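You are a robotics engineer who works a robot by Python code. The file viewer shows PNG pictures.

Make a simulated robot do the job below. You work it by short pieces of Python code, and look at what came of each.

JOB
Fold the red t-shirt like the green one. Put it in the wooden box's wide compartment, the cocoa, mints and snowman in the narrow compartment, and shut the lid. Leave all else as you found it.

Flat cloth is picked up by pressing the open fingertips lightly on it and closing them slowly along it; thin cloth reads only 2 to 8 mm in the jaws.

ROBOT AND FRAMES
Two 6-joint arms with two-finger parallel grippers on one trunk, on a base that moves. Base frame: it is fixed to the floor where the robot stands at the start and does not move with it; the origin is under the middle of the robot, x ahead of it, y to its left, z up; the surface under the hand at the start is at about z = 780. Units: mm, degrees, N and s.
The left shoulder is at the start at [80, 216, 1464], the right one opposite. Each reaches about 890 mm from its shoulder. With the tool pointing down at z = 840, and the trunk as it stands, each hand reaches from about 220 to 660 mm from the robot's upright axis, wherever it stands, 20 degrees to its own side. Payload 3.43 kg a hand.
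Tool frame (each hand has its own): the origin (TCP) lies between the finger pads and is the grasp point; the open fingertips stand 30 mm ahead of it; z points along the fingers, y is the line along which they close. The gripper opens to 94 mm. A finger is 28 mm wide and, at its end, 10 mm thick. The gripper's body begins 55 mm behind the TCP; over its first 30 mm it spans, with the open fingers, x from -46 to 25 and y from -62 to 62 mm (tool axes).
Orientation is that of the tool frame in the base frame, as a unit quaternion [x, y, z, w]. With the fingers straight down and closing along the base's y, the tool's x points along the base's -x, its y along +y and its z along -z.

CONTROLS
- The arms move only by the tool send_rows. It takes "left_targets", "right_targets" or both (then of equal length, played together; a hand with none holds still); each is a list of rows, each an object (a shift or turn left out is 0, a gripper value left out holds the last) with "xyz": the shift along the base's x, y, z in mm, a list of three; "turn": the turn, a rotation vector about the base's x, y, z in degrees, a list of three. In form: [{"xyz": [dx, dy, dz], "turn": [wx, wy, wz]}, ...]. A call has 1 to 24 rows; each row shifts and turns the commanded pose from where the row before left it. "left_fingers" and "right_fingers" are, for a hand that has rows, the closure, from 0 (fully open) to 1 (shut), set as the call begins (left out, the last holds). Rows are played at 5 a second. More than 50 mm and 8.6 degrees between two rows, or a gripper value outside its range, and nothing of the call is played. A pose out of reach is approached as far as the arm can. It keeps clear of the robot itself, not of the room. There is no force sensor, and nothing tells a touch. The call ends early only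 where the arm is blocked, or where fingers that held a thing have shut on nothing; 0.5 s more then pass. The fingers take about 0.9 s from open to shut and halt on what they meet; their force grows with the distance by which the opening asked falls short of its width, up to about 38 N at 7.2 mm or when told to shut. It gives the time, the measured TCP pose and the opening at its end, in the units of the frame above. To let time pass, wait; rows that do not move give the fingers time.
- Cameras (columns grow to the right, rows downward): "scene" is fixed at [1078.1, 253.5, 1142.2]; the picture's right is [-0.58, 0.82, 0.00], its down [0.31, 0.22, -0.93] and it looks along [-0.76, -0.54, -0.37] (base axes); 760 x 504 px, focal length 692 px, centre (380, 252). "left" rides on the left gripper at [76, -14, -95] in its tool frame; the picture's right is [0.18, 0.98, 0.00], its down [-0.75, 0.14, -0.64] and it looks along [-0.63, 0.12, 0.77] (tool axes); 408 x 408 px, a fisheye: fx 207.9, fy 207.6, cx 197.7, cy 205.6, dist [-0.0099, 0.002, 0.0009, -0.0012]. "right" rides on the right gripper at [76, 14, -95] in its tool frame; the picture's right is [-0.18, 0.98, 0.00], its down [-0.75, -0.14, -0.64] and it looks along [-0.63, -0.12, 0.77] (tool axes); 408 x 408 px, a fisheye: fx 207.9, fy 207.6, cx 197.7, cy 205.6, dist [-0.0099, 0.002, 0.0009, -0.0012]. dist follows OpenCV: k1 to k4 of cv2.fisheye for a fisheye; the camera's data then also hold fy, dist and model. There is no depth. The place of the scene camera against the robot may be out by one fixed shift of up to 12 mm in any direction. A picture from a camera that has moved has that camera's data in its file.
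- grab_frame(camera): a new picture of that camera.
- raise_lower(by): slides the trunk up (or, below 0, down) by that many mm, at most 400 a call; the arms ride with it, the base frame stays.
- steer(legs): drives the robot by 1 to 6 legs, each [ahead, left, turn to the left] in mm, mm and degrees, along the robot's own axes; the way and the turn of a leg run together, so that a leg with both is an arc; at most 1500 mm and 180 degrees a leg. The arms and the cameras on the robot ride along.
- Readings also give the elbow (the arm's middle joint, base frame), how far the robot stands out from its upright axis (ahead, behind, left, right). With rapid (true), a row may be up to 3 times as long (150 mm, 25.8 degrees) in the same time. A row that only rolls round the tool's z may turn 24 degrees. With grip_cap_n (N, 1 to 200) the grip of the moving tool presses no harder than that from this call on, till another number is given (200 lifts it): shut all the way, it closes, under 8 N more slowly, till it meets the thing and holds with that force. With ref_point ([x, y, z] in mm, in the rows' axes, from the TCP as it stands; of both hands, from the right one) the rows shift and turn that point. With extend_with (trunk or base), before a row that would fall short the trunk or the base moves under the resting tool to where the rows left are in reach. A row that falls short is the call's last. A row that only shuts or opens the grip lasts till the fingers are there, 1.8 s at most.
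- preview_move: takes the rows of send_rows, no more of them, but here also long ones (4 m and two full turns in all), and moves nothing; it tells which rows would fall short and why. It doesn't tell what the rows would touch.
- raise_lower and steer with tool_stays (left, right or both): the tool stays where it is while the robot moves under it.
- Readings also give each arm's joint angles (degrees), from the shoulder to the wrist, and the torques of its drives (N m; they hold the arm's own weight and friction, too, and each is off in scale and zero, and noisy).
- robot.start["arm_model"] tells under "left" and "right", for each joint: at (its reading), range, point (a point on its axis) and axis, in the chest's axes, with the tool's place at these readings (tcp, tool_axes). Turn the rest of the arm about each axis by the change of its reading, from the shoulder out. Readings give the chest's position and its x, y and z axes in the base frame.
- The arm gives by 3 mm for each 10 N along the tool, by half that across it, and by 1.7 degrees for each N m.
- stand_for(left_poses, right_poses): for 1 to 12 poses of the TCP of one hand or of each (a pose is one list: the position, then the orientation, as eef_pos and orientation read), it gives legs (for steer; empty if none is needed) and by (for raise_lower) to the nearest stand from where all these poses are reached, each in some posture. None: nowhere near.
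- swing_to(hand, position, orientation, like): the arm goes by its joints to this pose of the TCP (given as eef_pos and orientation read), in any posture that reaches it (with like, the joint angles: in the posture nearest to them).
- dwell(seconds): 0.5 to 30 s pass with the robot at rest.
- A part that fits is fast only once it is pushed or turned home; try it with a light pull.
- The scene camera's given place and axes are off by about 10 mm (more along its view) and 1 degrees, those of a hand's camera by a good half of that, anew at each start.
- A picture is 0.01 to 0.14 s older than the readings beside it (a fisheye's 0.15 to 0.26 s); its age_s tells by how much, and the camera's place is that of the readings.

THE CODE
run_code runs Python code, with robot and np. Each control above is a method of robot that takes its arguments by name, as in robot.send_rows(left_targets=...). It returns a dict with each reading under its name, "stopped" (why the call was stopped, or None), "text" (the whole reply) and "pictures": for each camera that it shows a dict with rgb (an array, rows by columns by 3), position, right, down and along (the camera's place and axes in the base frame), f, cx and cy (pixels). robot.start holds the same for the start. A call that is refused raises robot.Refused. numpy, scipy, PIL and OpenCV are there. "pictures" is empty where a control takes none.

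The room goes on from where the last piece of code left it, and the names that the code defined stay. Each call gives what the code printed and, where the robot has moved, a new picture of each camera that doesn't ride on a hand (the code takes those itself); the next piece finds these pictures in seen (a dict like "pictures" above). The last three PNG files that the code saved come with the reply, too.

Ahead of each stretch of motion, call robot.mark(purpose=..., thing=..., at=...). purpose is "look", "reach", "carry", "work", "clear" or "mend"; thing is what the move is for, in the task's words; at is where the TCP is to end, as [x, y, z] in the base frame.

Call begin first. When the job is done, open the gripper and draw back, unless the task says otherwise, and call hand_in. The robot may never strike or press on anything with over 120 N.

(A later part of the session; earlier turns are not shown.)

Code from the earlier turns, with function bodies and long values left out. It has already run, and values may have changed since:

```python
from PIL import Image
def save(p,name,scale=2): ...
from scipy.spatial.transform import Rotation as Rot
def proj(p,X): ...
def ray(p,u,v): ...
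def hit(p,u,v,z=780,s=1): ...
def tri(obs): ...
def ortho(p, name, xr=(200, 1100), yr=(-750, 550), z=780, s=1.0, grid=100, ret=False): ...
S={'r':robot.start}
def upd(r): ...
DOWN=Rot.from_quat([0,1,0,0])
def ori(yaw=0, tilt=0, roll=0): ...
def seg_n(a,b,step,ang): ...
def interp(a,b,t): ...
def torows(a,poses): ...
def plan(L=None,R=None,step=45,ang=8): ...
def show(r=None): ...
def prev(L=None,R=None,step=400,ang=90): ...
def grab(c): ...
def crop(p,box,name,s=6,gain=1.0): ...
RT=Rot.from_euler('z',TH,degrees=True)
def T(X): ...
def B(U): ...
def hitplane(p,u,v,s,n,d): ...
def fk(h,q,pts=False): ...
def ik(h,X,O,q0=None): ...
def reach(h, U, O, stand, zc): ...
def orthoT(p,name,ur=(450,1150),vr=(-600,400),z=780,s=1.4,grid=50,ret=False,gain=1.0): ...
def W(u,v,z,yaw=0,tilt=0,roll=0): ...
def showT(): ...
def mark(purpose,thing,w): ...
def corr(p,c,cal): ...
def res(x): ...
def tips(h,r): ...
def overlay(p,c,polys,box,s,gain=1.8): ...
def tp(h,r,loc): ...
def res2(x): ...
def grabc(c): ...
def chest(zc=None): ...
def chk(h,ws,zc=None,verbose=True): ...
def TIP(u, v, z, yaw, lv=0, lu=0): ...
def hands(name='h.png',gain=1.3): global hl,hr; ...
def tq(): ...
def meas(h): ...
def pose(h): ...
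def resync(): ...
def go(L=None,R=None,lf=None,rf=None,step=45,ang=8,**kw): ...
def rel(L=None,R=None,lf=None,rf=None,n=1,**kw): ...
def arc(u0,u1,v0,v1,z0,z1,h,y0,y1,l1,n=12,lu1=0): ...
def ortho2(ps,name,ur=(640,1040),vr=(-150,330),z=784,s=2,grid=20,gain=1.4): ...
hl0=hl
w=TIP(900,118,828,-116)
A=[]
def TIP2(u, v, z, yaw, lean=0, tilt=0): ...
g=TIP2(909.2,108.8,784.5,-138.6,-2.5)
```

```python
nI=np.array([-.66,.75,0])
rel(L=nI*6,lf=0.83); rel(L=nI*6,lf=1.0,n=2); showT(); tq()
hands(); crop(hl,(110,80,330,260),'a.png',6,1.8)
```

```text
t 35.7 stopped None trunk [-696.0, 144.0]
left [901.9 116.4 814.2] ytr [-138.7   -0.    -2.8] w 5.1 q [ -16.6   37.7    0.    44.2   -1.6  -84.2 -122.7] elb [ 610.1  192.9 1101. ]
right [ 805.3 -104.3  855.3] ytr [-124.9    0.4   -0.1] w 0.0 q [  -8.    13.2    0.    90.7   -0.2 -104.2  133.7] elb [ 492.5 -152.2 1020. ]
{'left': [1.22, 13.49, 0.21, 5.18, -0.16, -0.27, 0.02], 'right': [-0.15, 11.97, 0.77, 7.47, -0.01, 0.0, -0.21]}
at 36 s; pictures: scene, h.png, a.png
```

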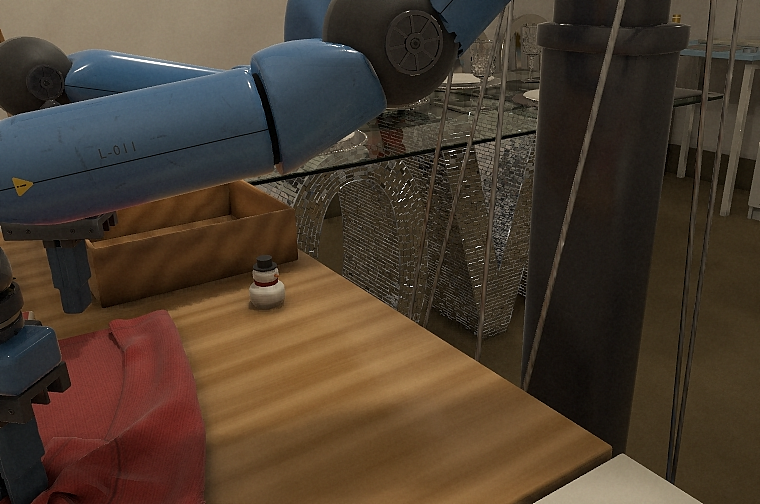

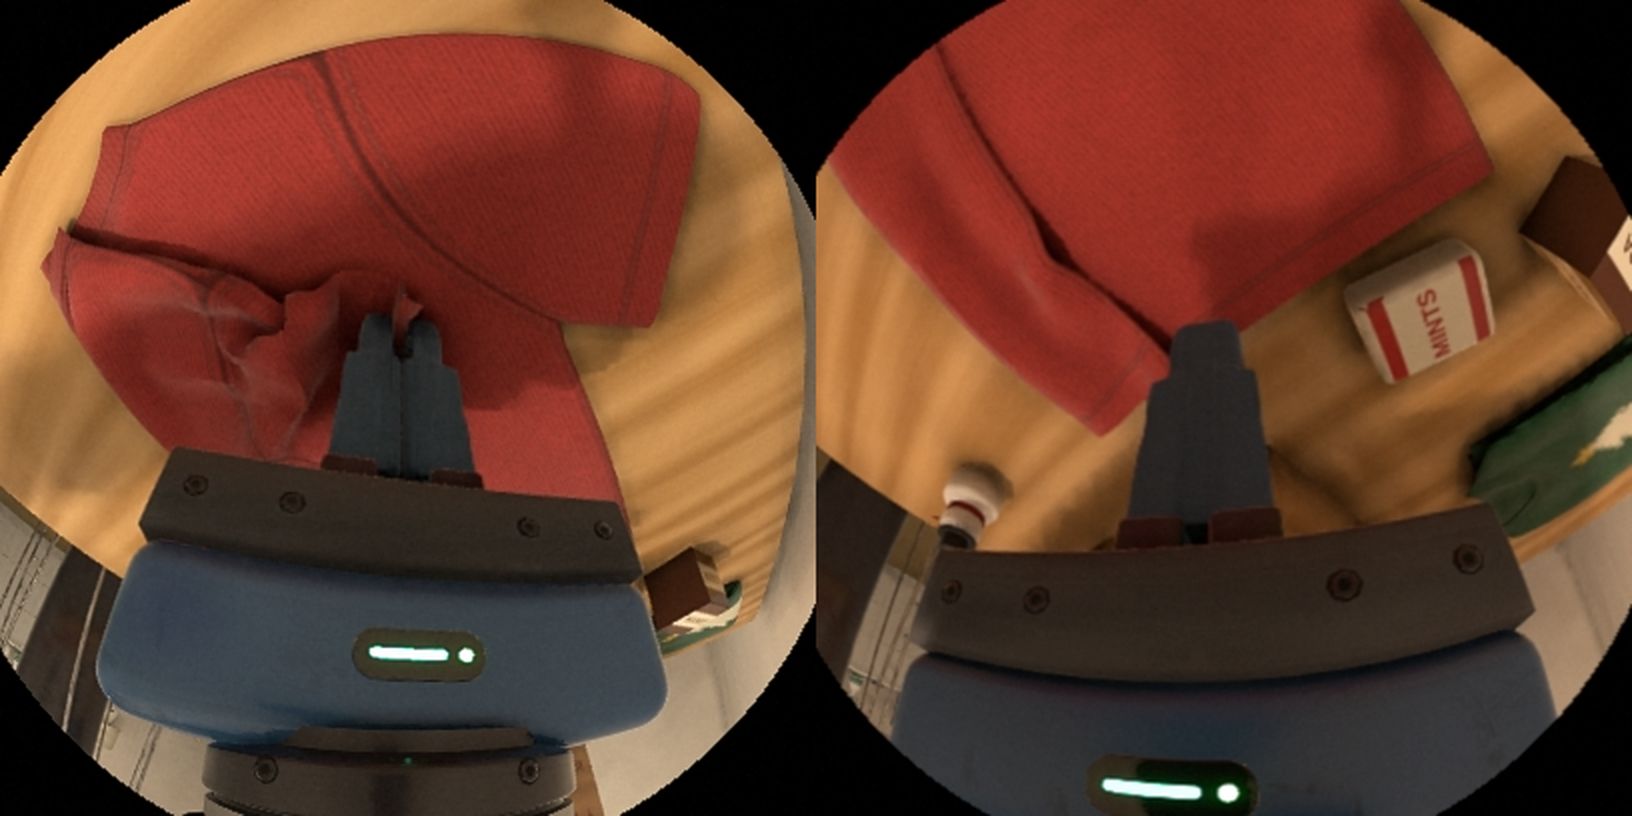

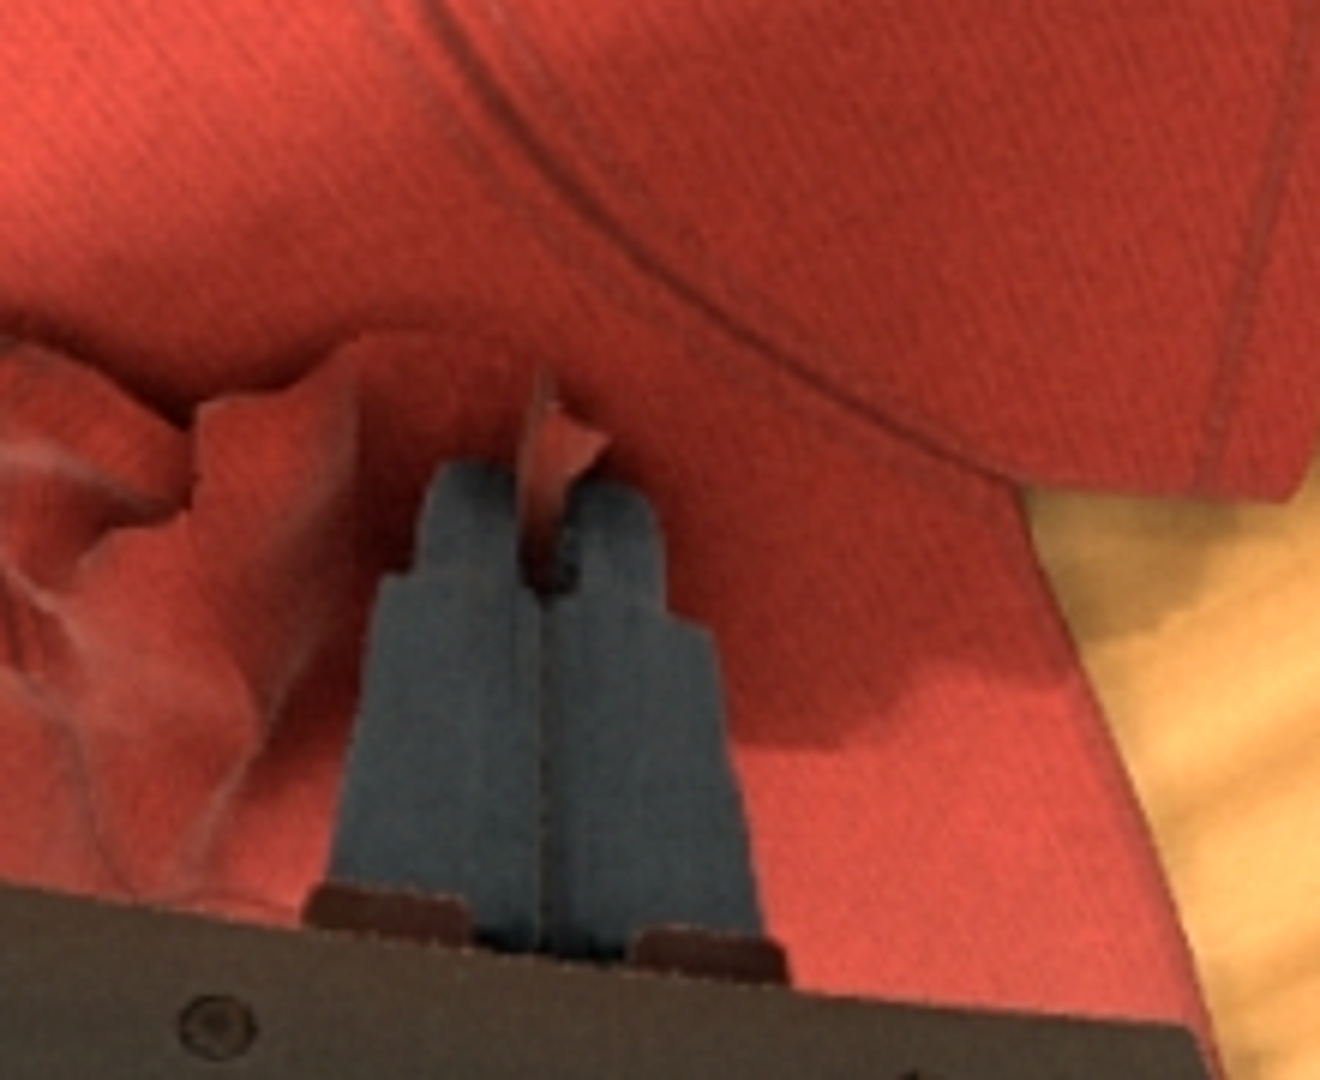

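```python
Lp=[TIP(885,125,815,-135,0),TIP(850,140,865,-128,-5),TIP(790,160,915,-118,-12),TIP(740,170,928,-110,-17),TIP(700,172,918,-105,-20)]
print(chk('left',Lp,None,False))
mark('mend','red t-shirt',Lp[-1])
go(L=Lp,step=22); showT()
hands(); s=grabc('scene'); ortho2([hl,hr],'o.png',ur=(640,1080),z=783)
```

```text
[0. 0. 0. 0. 0.]
t 38.9 stopped None trunk [-696.0, 144.0]
left [689.3 172.4 947. ] ytr [-104.5   -4.9   19.1] w 3.4 q [ -20.2   -9.3    0.   131.7   -6.4 -103.5  -88.4] elb [ 348.2  267.9 1001. ]
right [ 804.9 -104.1  855.6] ytr [-124.9    0.4    0. ] w 0.0 q [  -8.    13.2    0.    90.7   -0.2 -104.2  133.7] elb [ 492.5 -152.2 1020. ]
at 39 s; pictures: scene, h.png, o.png
```

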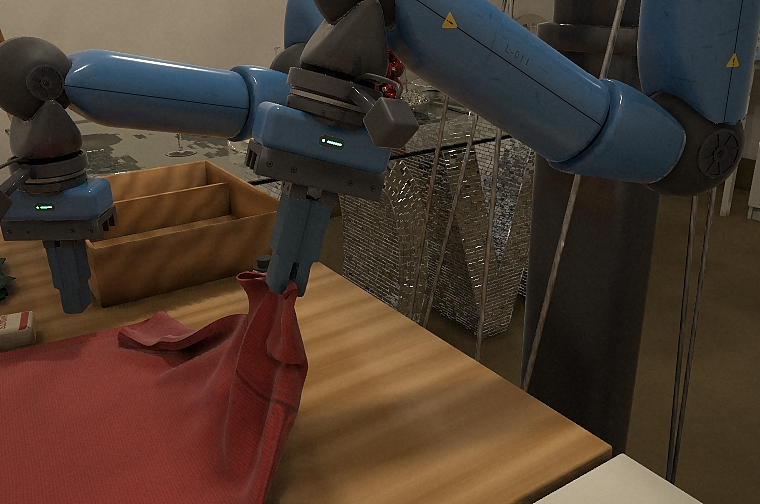

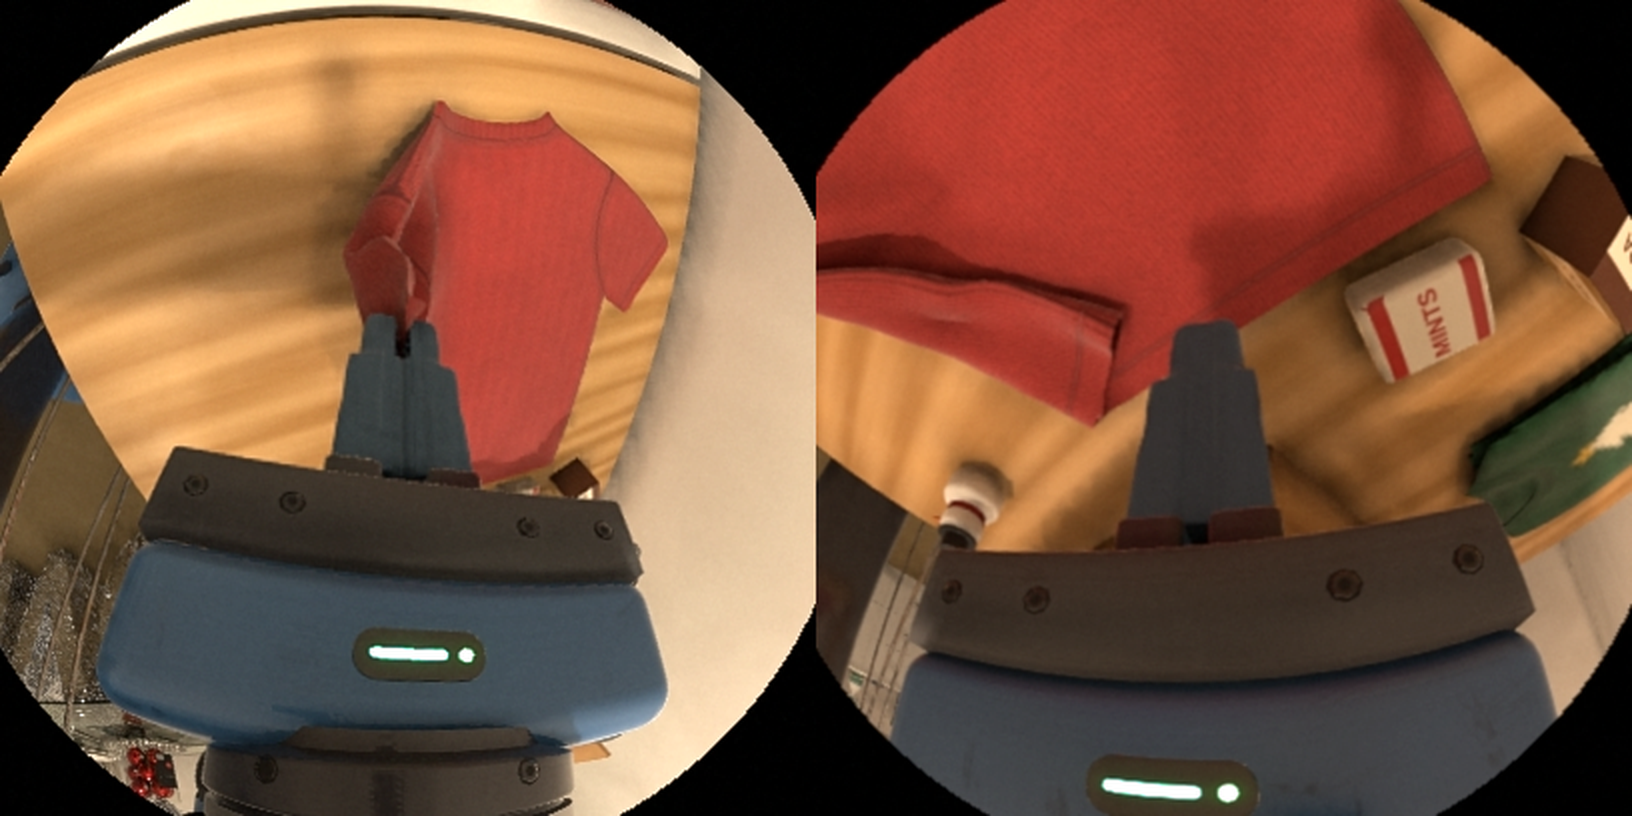

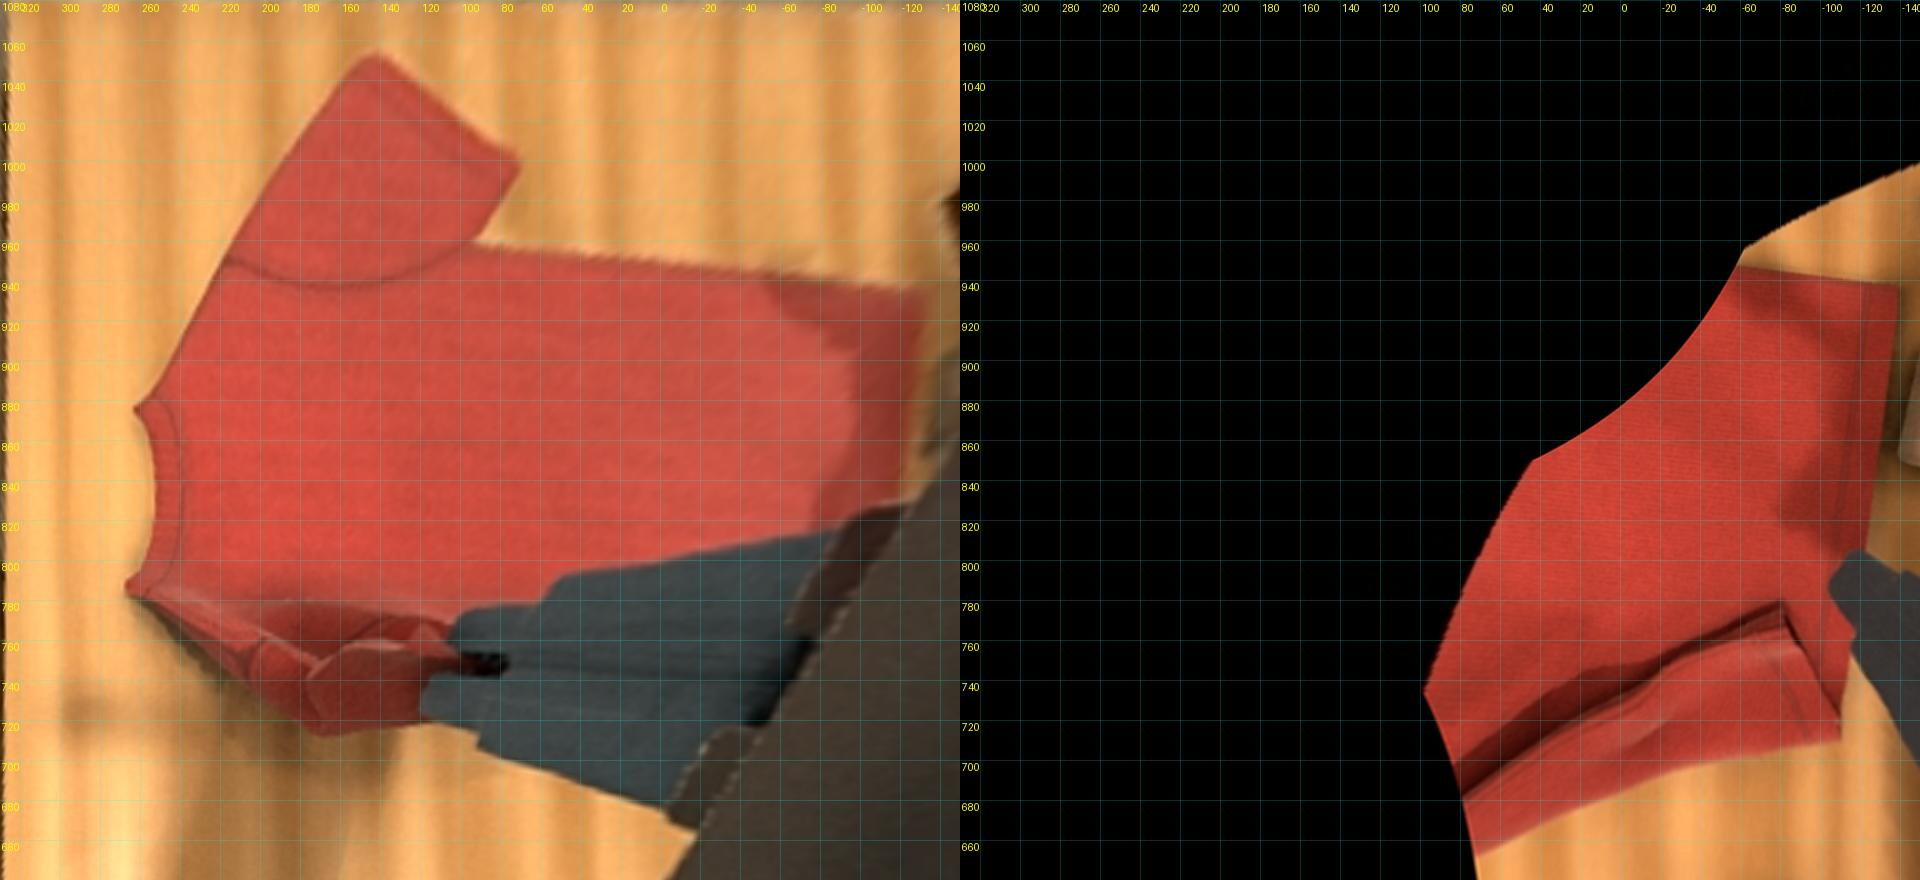

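```python
crop(s,(90,290,230,390),'a.png',9,1.8); crop(hr,(90,115,200,225),'b.png',9,1.6)
```

```text
at 39 s; pictures: a.png, b.png
```

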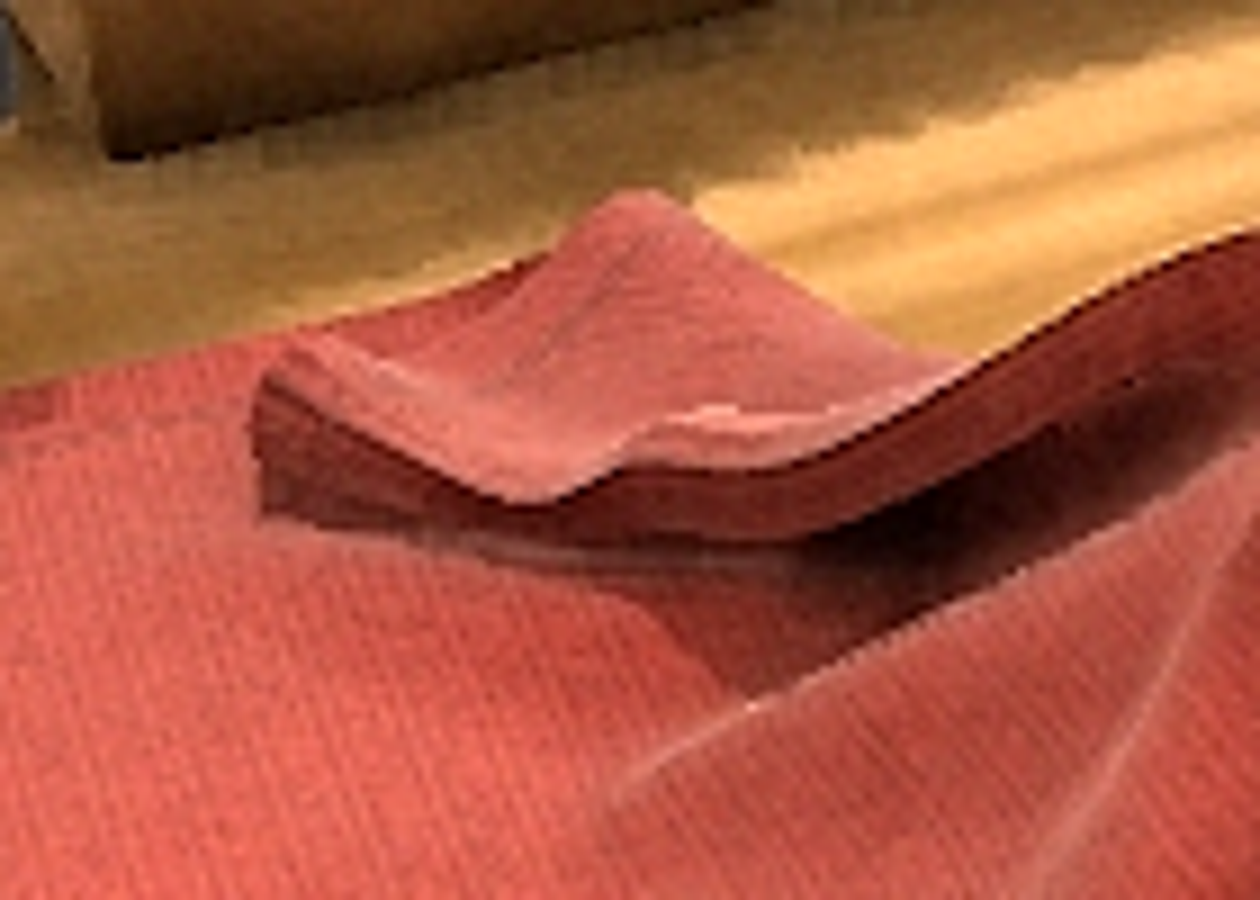

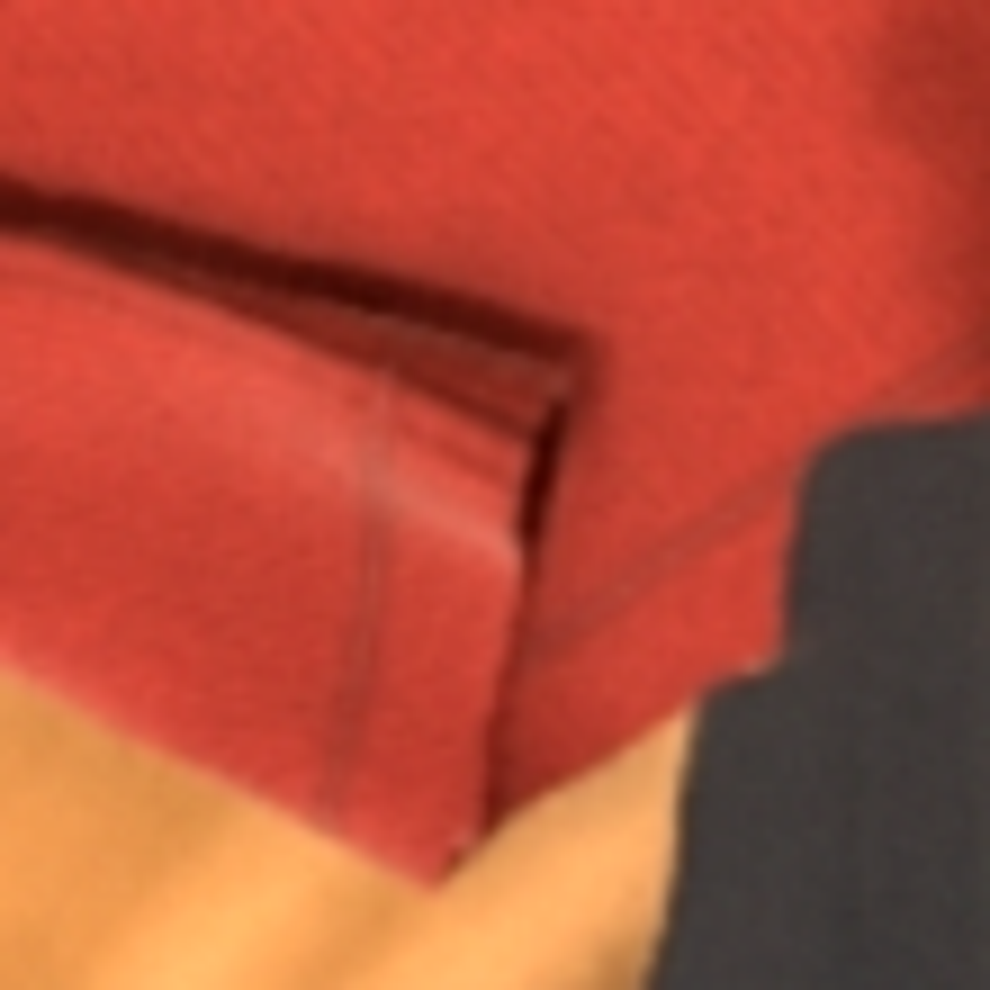

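```python
X,e=tri([(s,90+262/9-.5,290+515/9-.5,1),(hr,90+572/9-.5,115+370/9-.5,1)]);print(T(X),e)
X,e=tri([(s,90+268/9-.5,290+370/9-.5,1),(hr,90+535/9-.5,115+440/9-.5,1)]);print(T(X),e)
g=TIP2(760,-70,785,-72,-2.5)
print('finger tips',[T(g[0]+g[1].apply([0,s_*20,30])) for s_ in(1,-1)])
mark('mend','red t-shirt',g)
go(R=[TIP2(761,-70,806,-72,-2.5),g],rf=0.65,step=[14,7]); showT(); tq()
hands(); crop(hr,(110,80,330,260),'a.png',6,1.8)
```

```text
[776.3 -81.3 777.8] [2.4, 2.4]
[775.1 -80.4 795.4] [0.1, 0.1]
finger tips [array([779. , -63.8, 784.1]), array([741. , -76.2, 785.9])]
t 41.5 stopped None trunk [-696.0, 144.0]
left [690.  172.4 946.6] ytr [-104.5   -4.9   19. ] w 3.4 q [ -20.1   -9.2    0.   131.6   -6.4 -103.5  -88.4] elb [ 349.2  268.3 1001. ]
right [761.7 -69.  815. ] ytr [-72.4  -0.1  -2.4] w 33.0 q [ -13.8    8.2    0.    90.     0.  -100.6   87. ] elb [ 461.  -147.9 1011. ]
{'left': [0.66, 3.78, 0.23, 5.91, -0.17, 0.65, 0.09], 'right': [-0.41, 10.44, 0.83, 7.81, -0.05, -0.02, -0.17]}
at 42 s; pictures: scene, h.png, a.png
```

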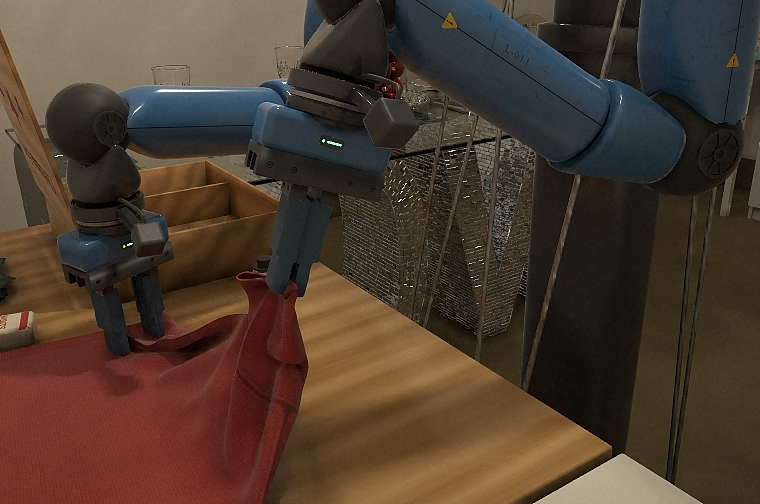

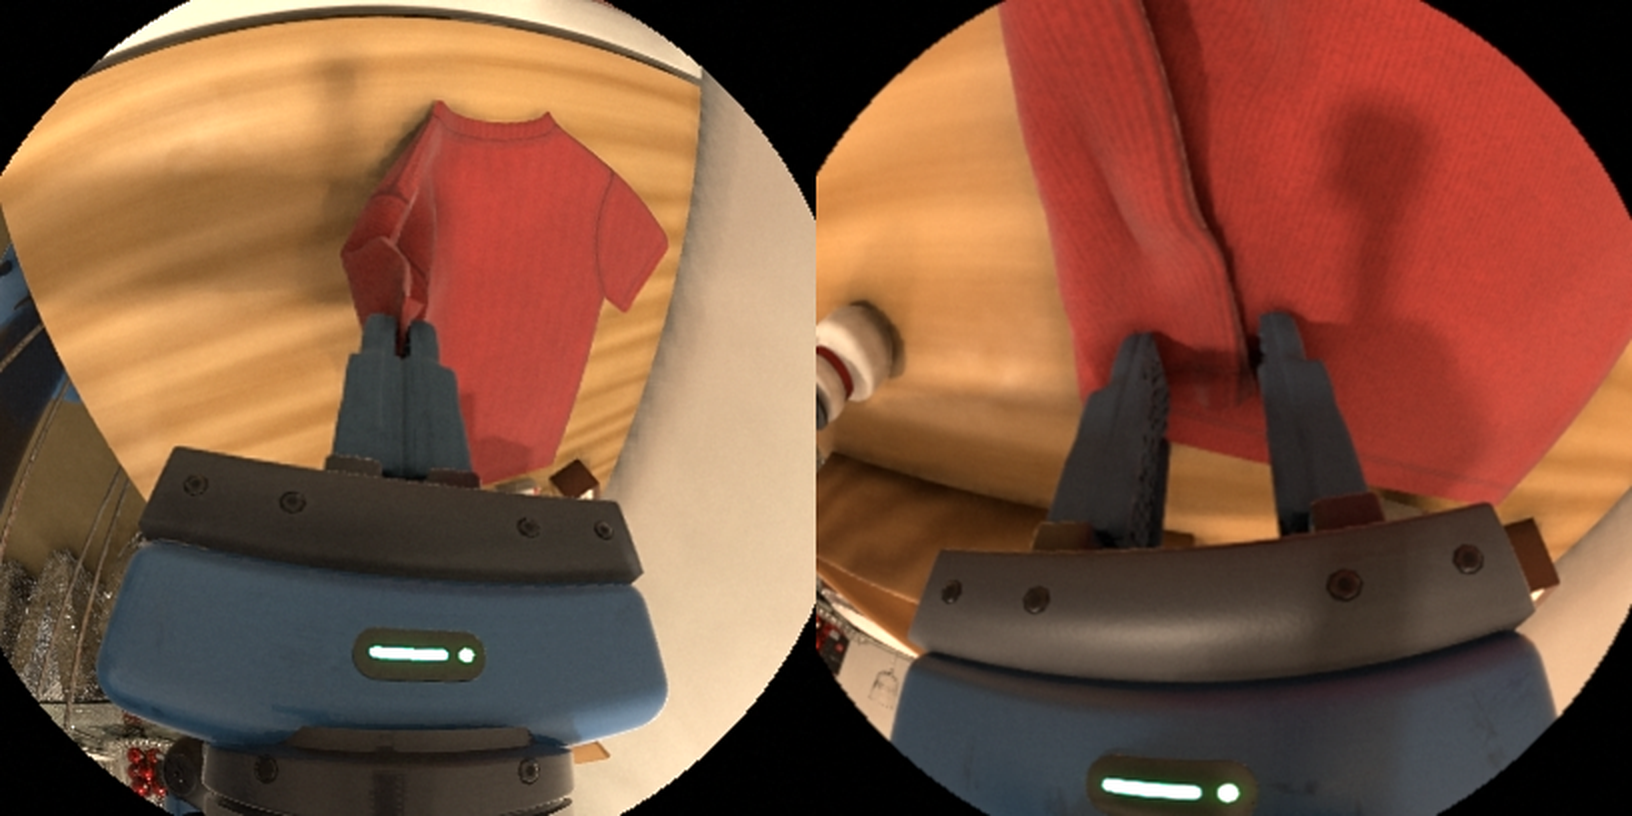

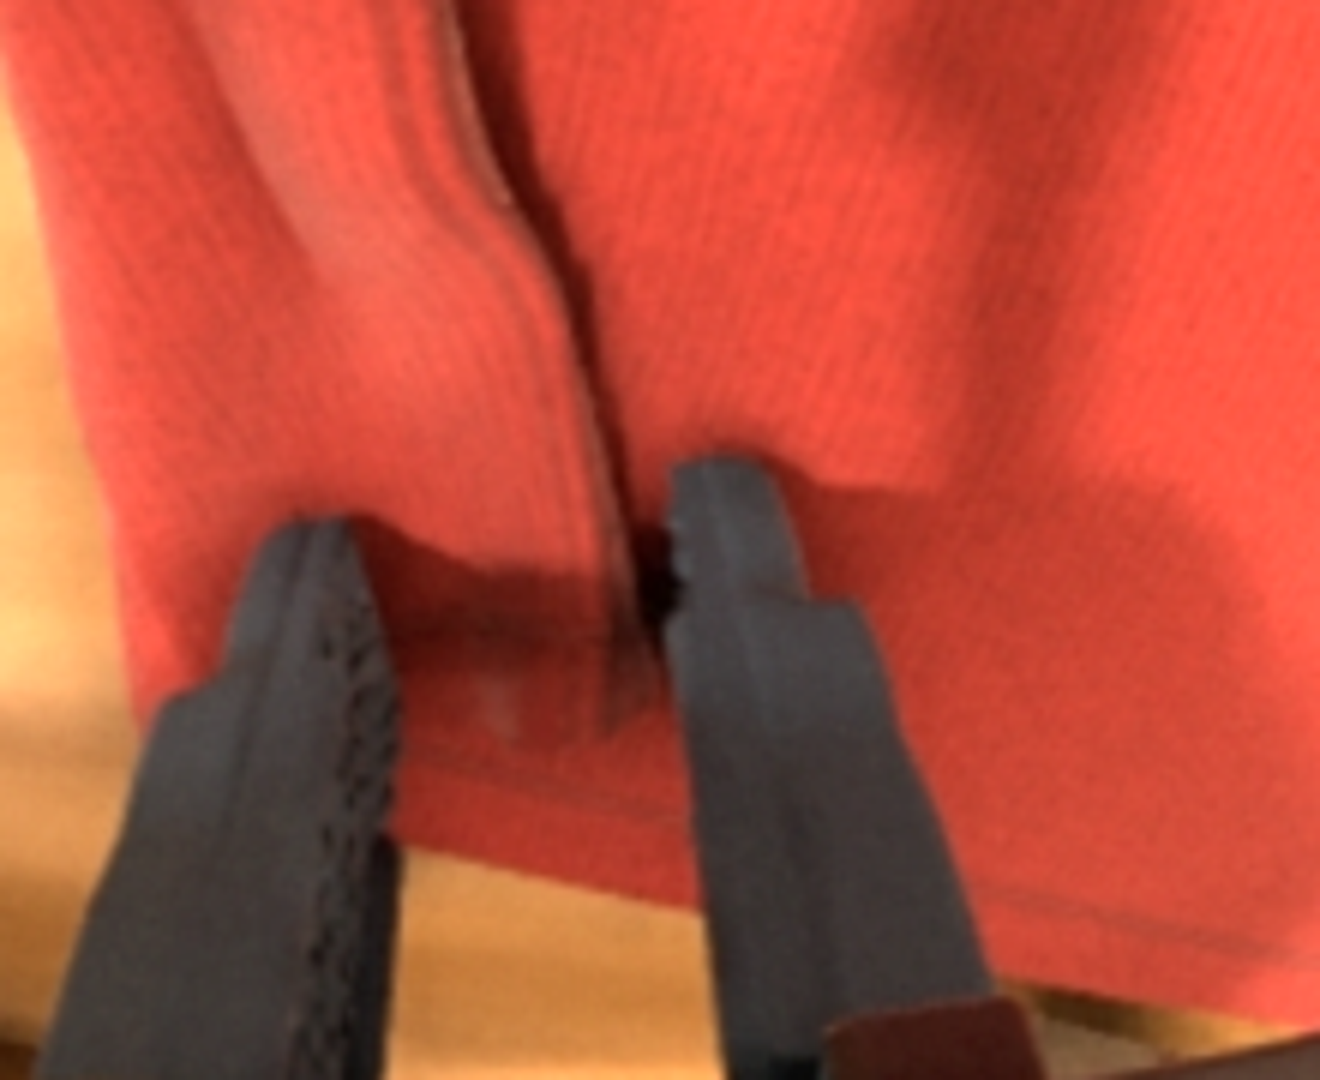

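```python
nI=np.array([-.95,-.31,0])
rel(R=nI*6.5,rf=0.82); rel(R=nI*6.5,rf=1.0,n=2); showT()
if S['r']['right_grip_width']>2:
    Lp=[TIP(685,177,908,-103,-22),TIP(645,186,892,-100,-27)]
    Rp=[TIP(730,-80,808,-80,-5),TIP(705,-86,822,-88,-12)]
    print(chk('left',Lp,None,False),chk('right',Rp,None,False))
    mark('mend','red t-shirt',Lp[-1])
    go(L=Lp,R=Rp,step=10); showT()
hands(); s=grabc('scene'); ortho2([hl,hr],'o.png',ur=(600,1080),z=783)
```

```text
t 43.1 stopped None trunk [-696.0, 144.0]
left [689.9 172.4 946.5] ytr [-104.5   -4.9   19. ] w 3.4 q [ -20.1   -9.2    0.   131.6   -6.4 -103.5  -88.4] elb [ 349.2  268.3 1001. ]
right [749.4 -73.1 815.7] ytr [-72.4  -0.1  -2.4] w 2.4 q [ -13.7    6.1    0.    92.7    0.  -101.3   86.9] elb [ 448.1 -150.6 1008. ]
[0. 0.] [0. 0.]
t 45.3 stopped None trunk [-696.0, 144.0]
left [630.6 187.  918.9] ytr [-99.2  -4.6  26.5] w 3.4 q [-24.5 -25.8   0.  136.9 -10.4 -86.3 -78.3] elb [ 255.2  311.1 1022. ]
right [697.9 -85.8 851.5] ytr [-88.    0.3  12.1] w 2.4 q [-15.8  -9.4   0.  115.3  -3.3 -94.2 104. ] elb [ 353.2 -176.5 1001. ]
at 46 s; pictures: scene, h.png, o.png
```

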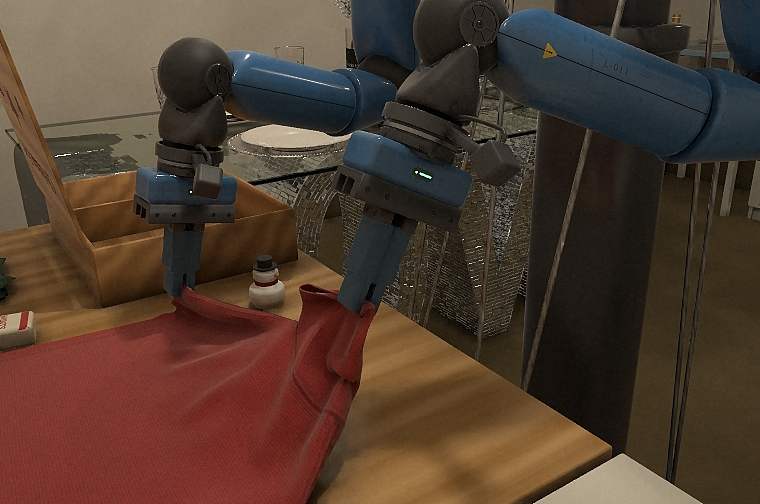

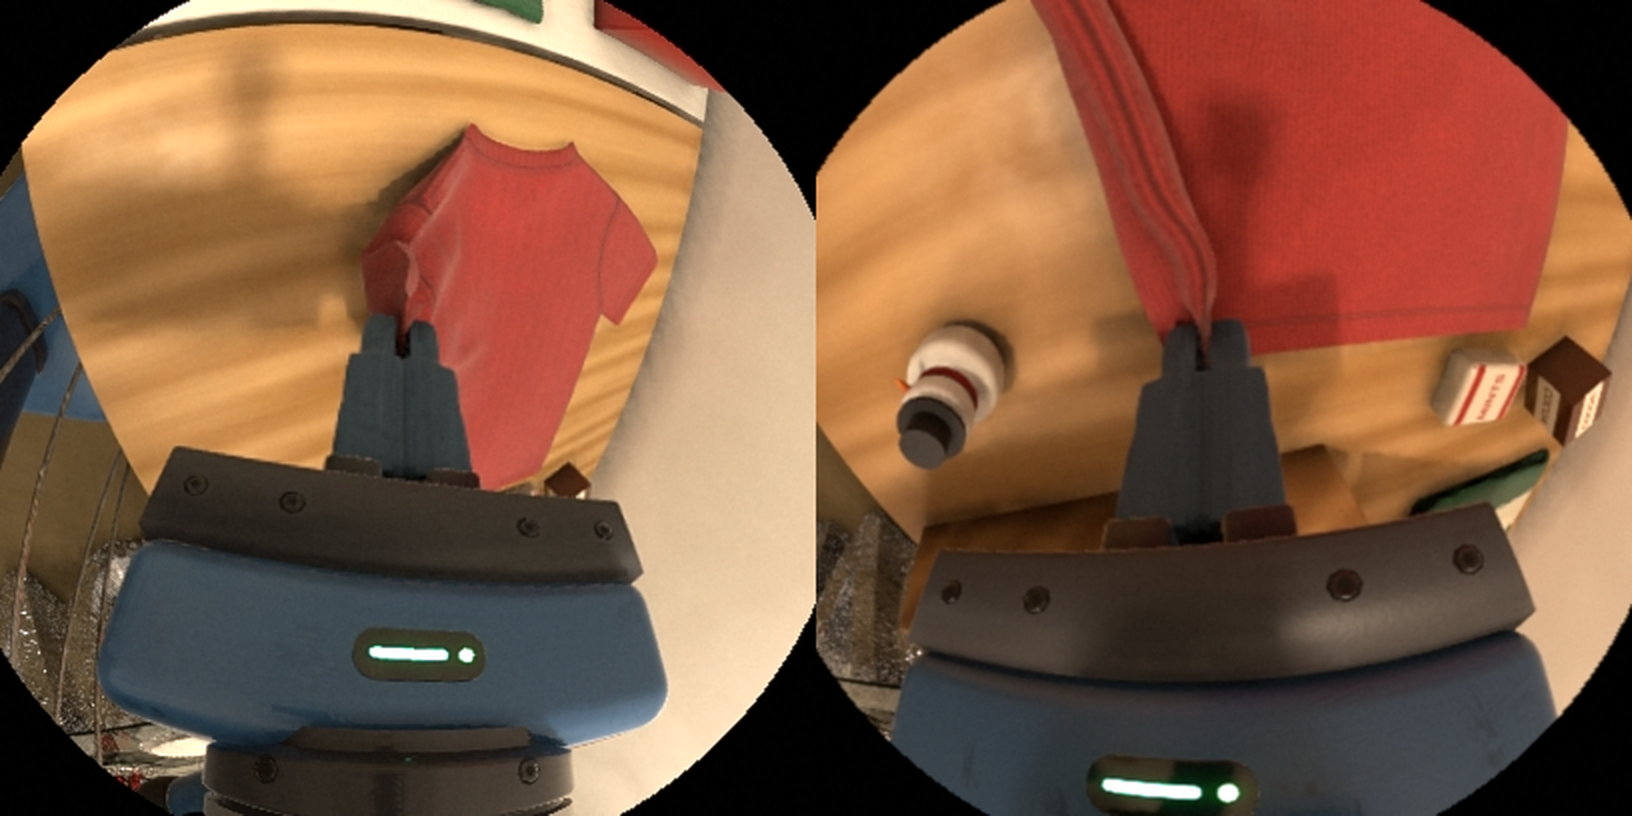

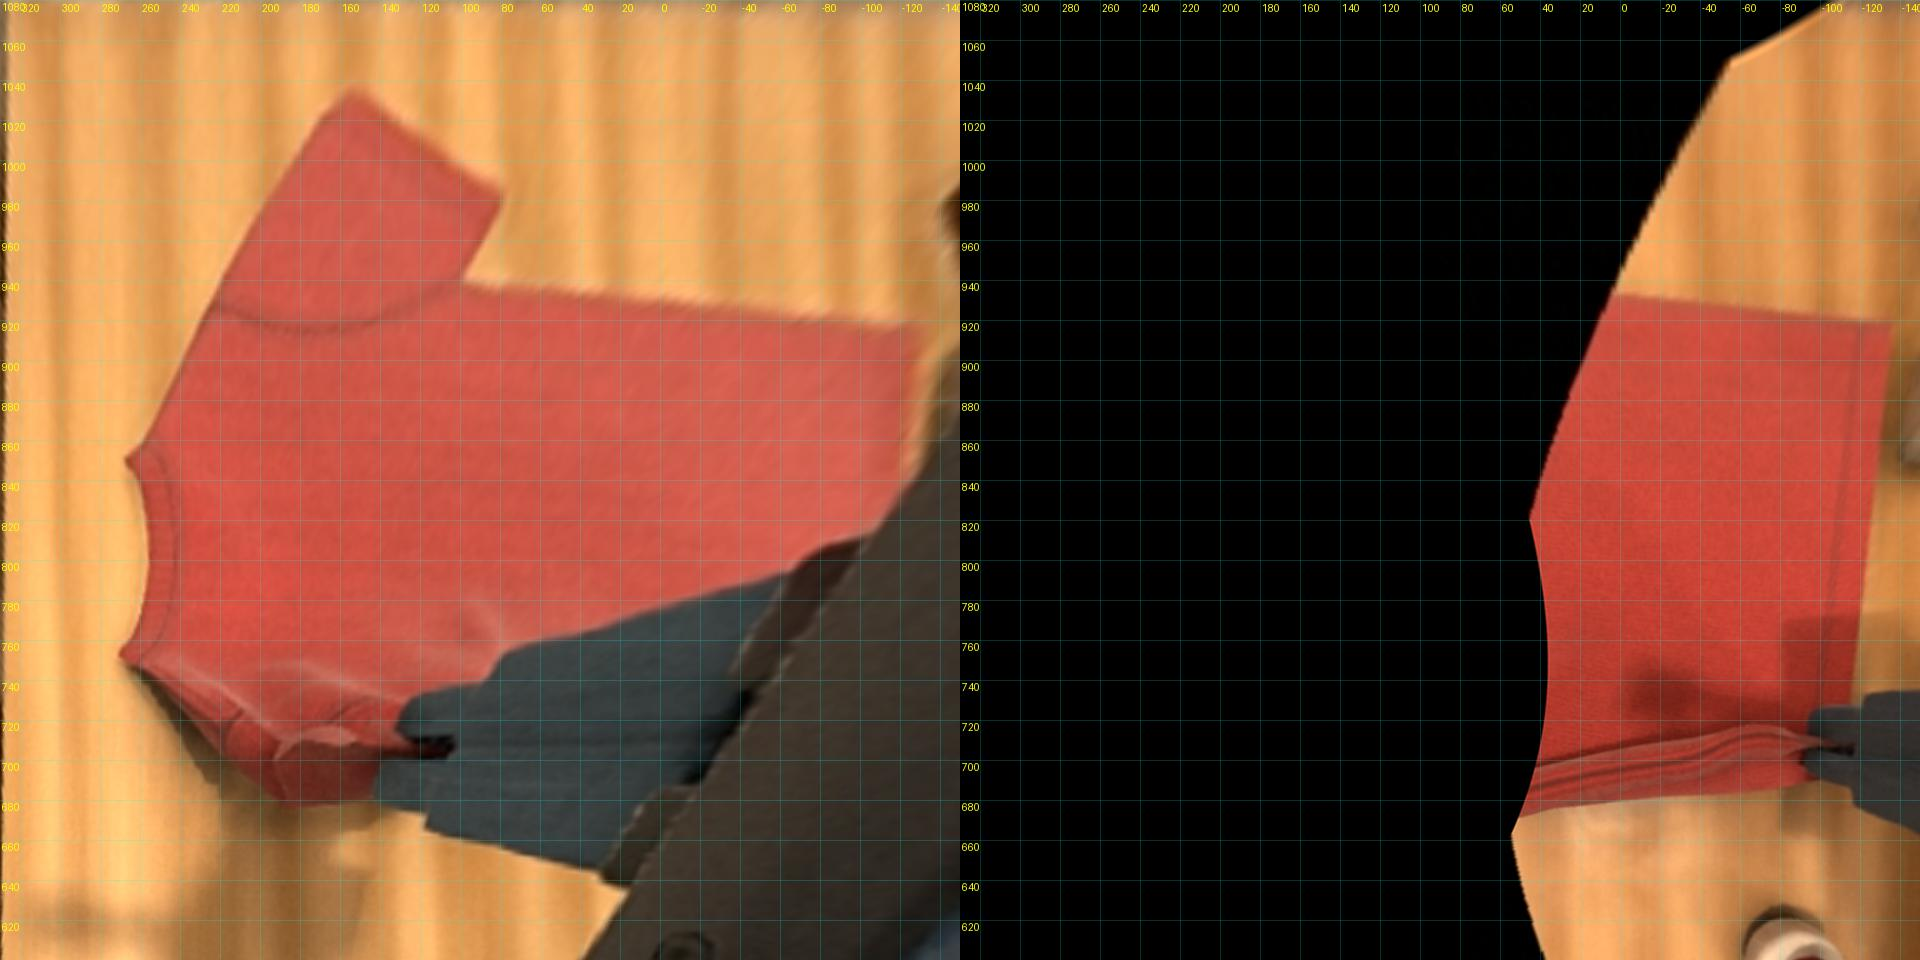

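```python
Lp=[TIP(605,212,884,-98,-27)]
Rp=[TIP(685,-62,822,-90,-12)]
print(chk('left',Lp),chk('right',Rp))
mark('mend','red t-shirt',Lp[-1])
go(L=Lp,R=Rp,step=10); showT()
hands(); s=grabc('scene'); ortho2([hl,hr],'o.png',ur=(600,1080),z=783)
```

```text
left [591.4 212.  910.7] q [-21.6 -34.9   0.  140.1  -9.4 -79.8 -77.6] err 0.0 elb [ 202.8  324.4 1046.1] wr [ 498.4  212.  1093.4]
right [678.8 -62.  851.3] q [-21.5 -11.    0.  116.6  -4.5 -94.5 111.6] err 0.0 elb [ 344.2 -182.2 1001.8] wr [ 636.2  -62.  1051.9]
[0.] [0.]
t 47.0 stopped None trunk [-696.0, 144.0]
left [590.6 211.9 910.9] ytr [-97.4  -3.8  26.7] w 3.4 q [-21.9 -35.1   0.  140.2  -9.7 -79.9 -77.6] elb [ 202.8  325.6 1047. ]
right [678.5 -61.  850.9] ytr [-90.2  -0.4  12. ] w 2.4 q [-21.7 -11.1   0.  116.7  -4.3 -94.4 112. ] elb [ 343.9 -183.2 1002. ]
at 47 s; pictures: scene, h.png, o.png
```

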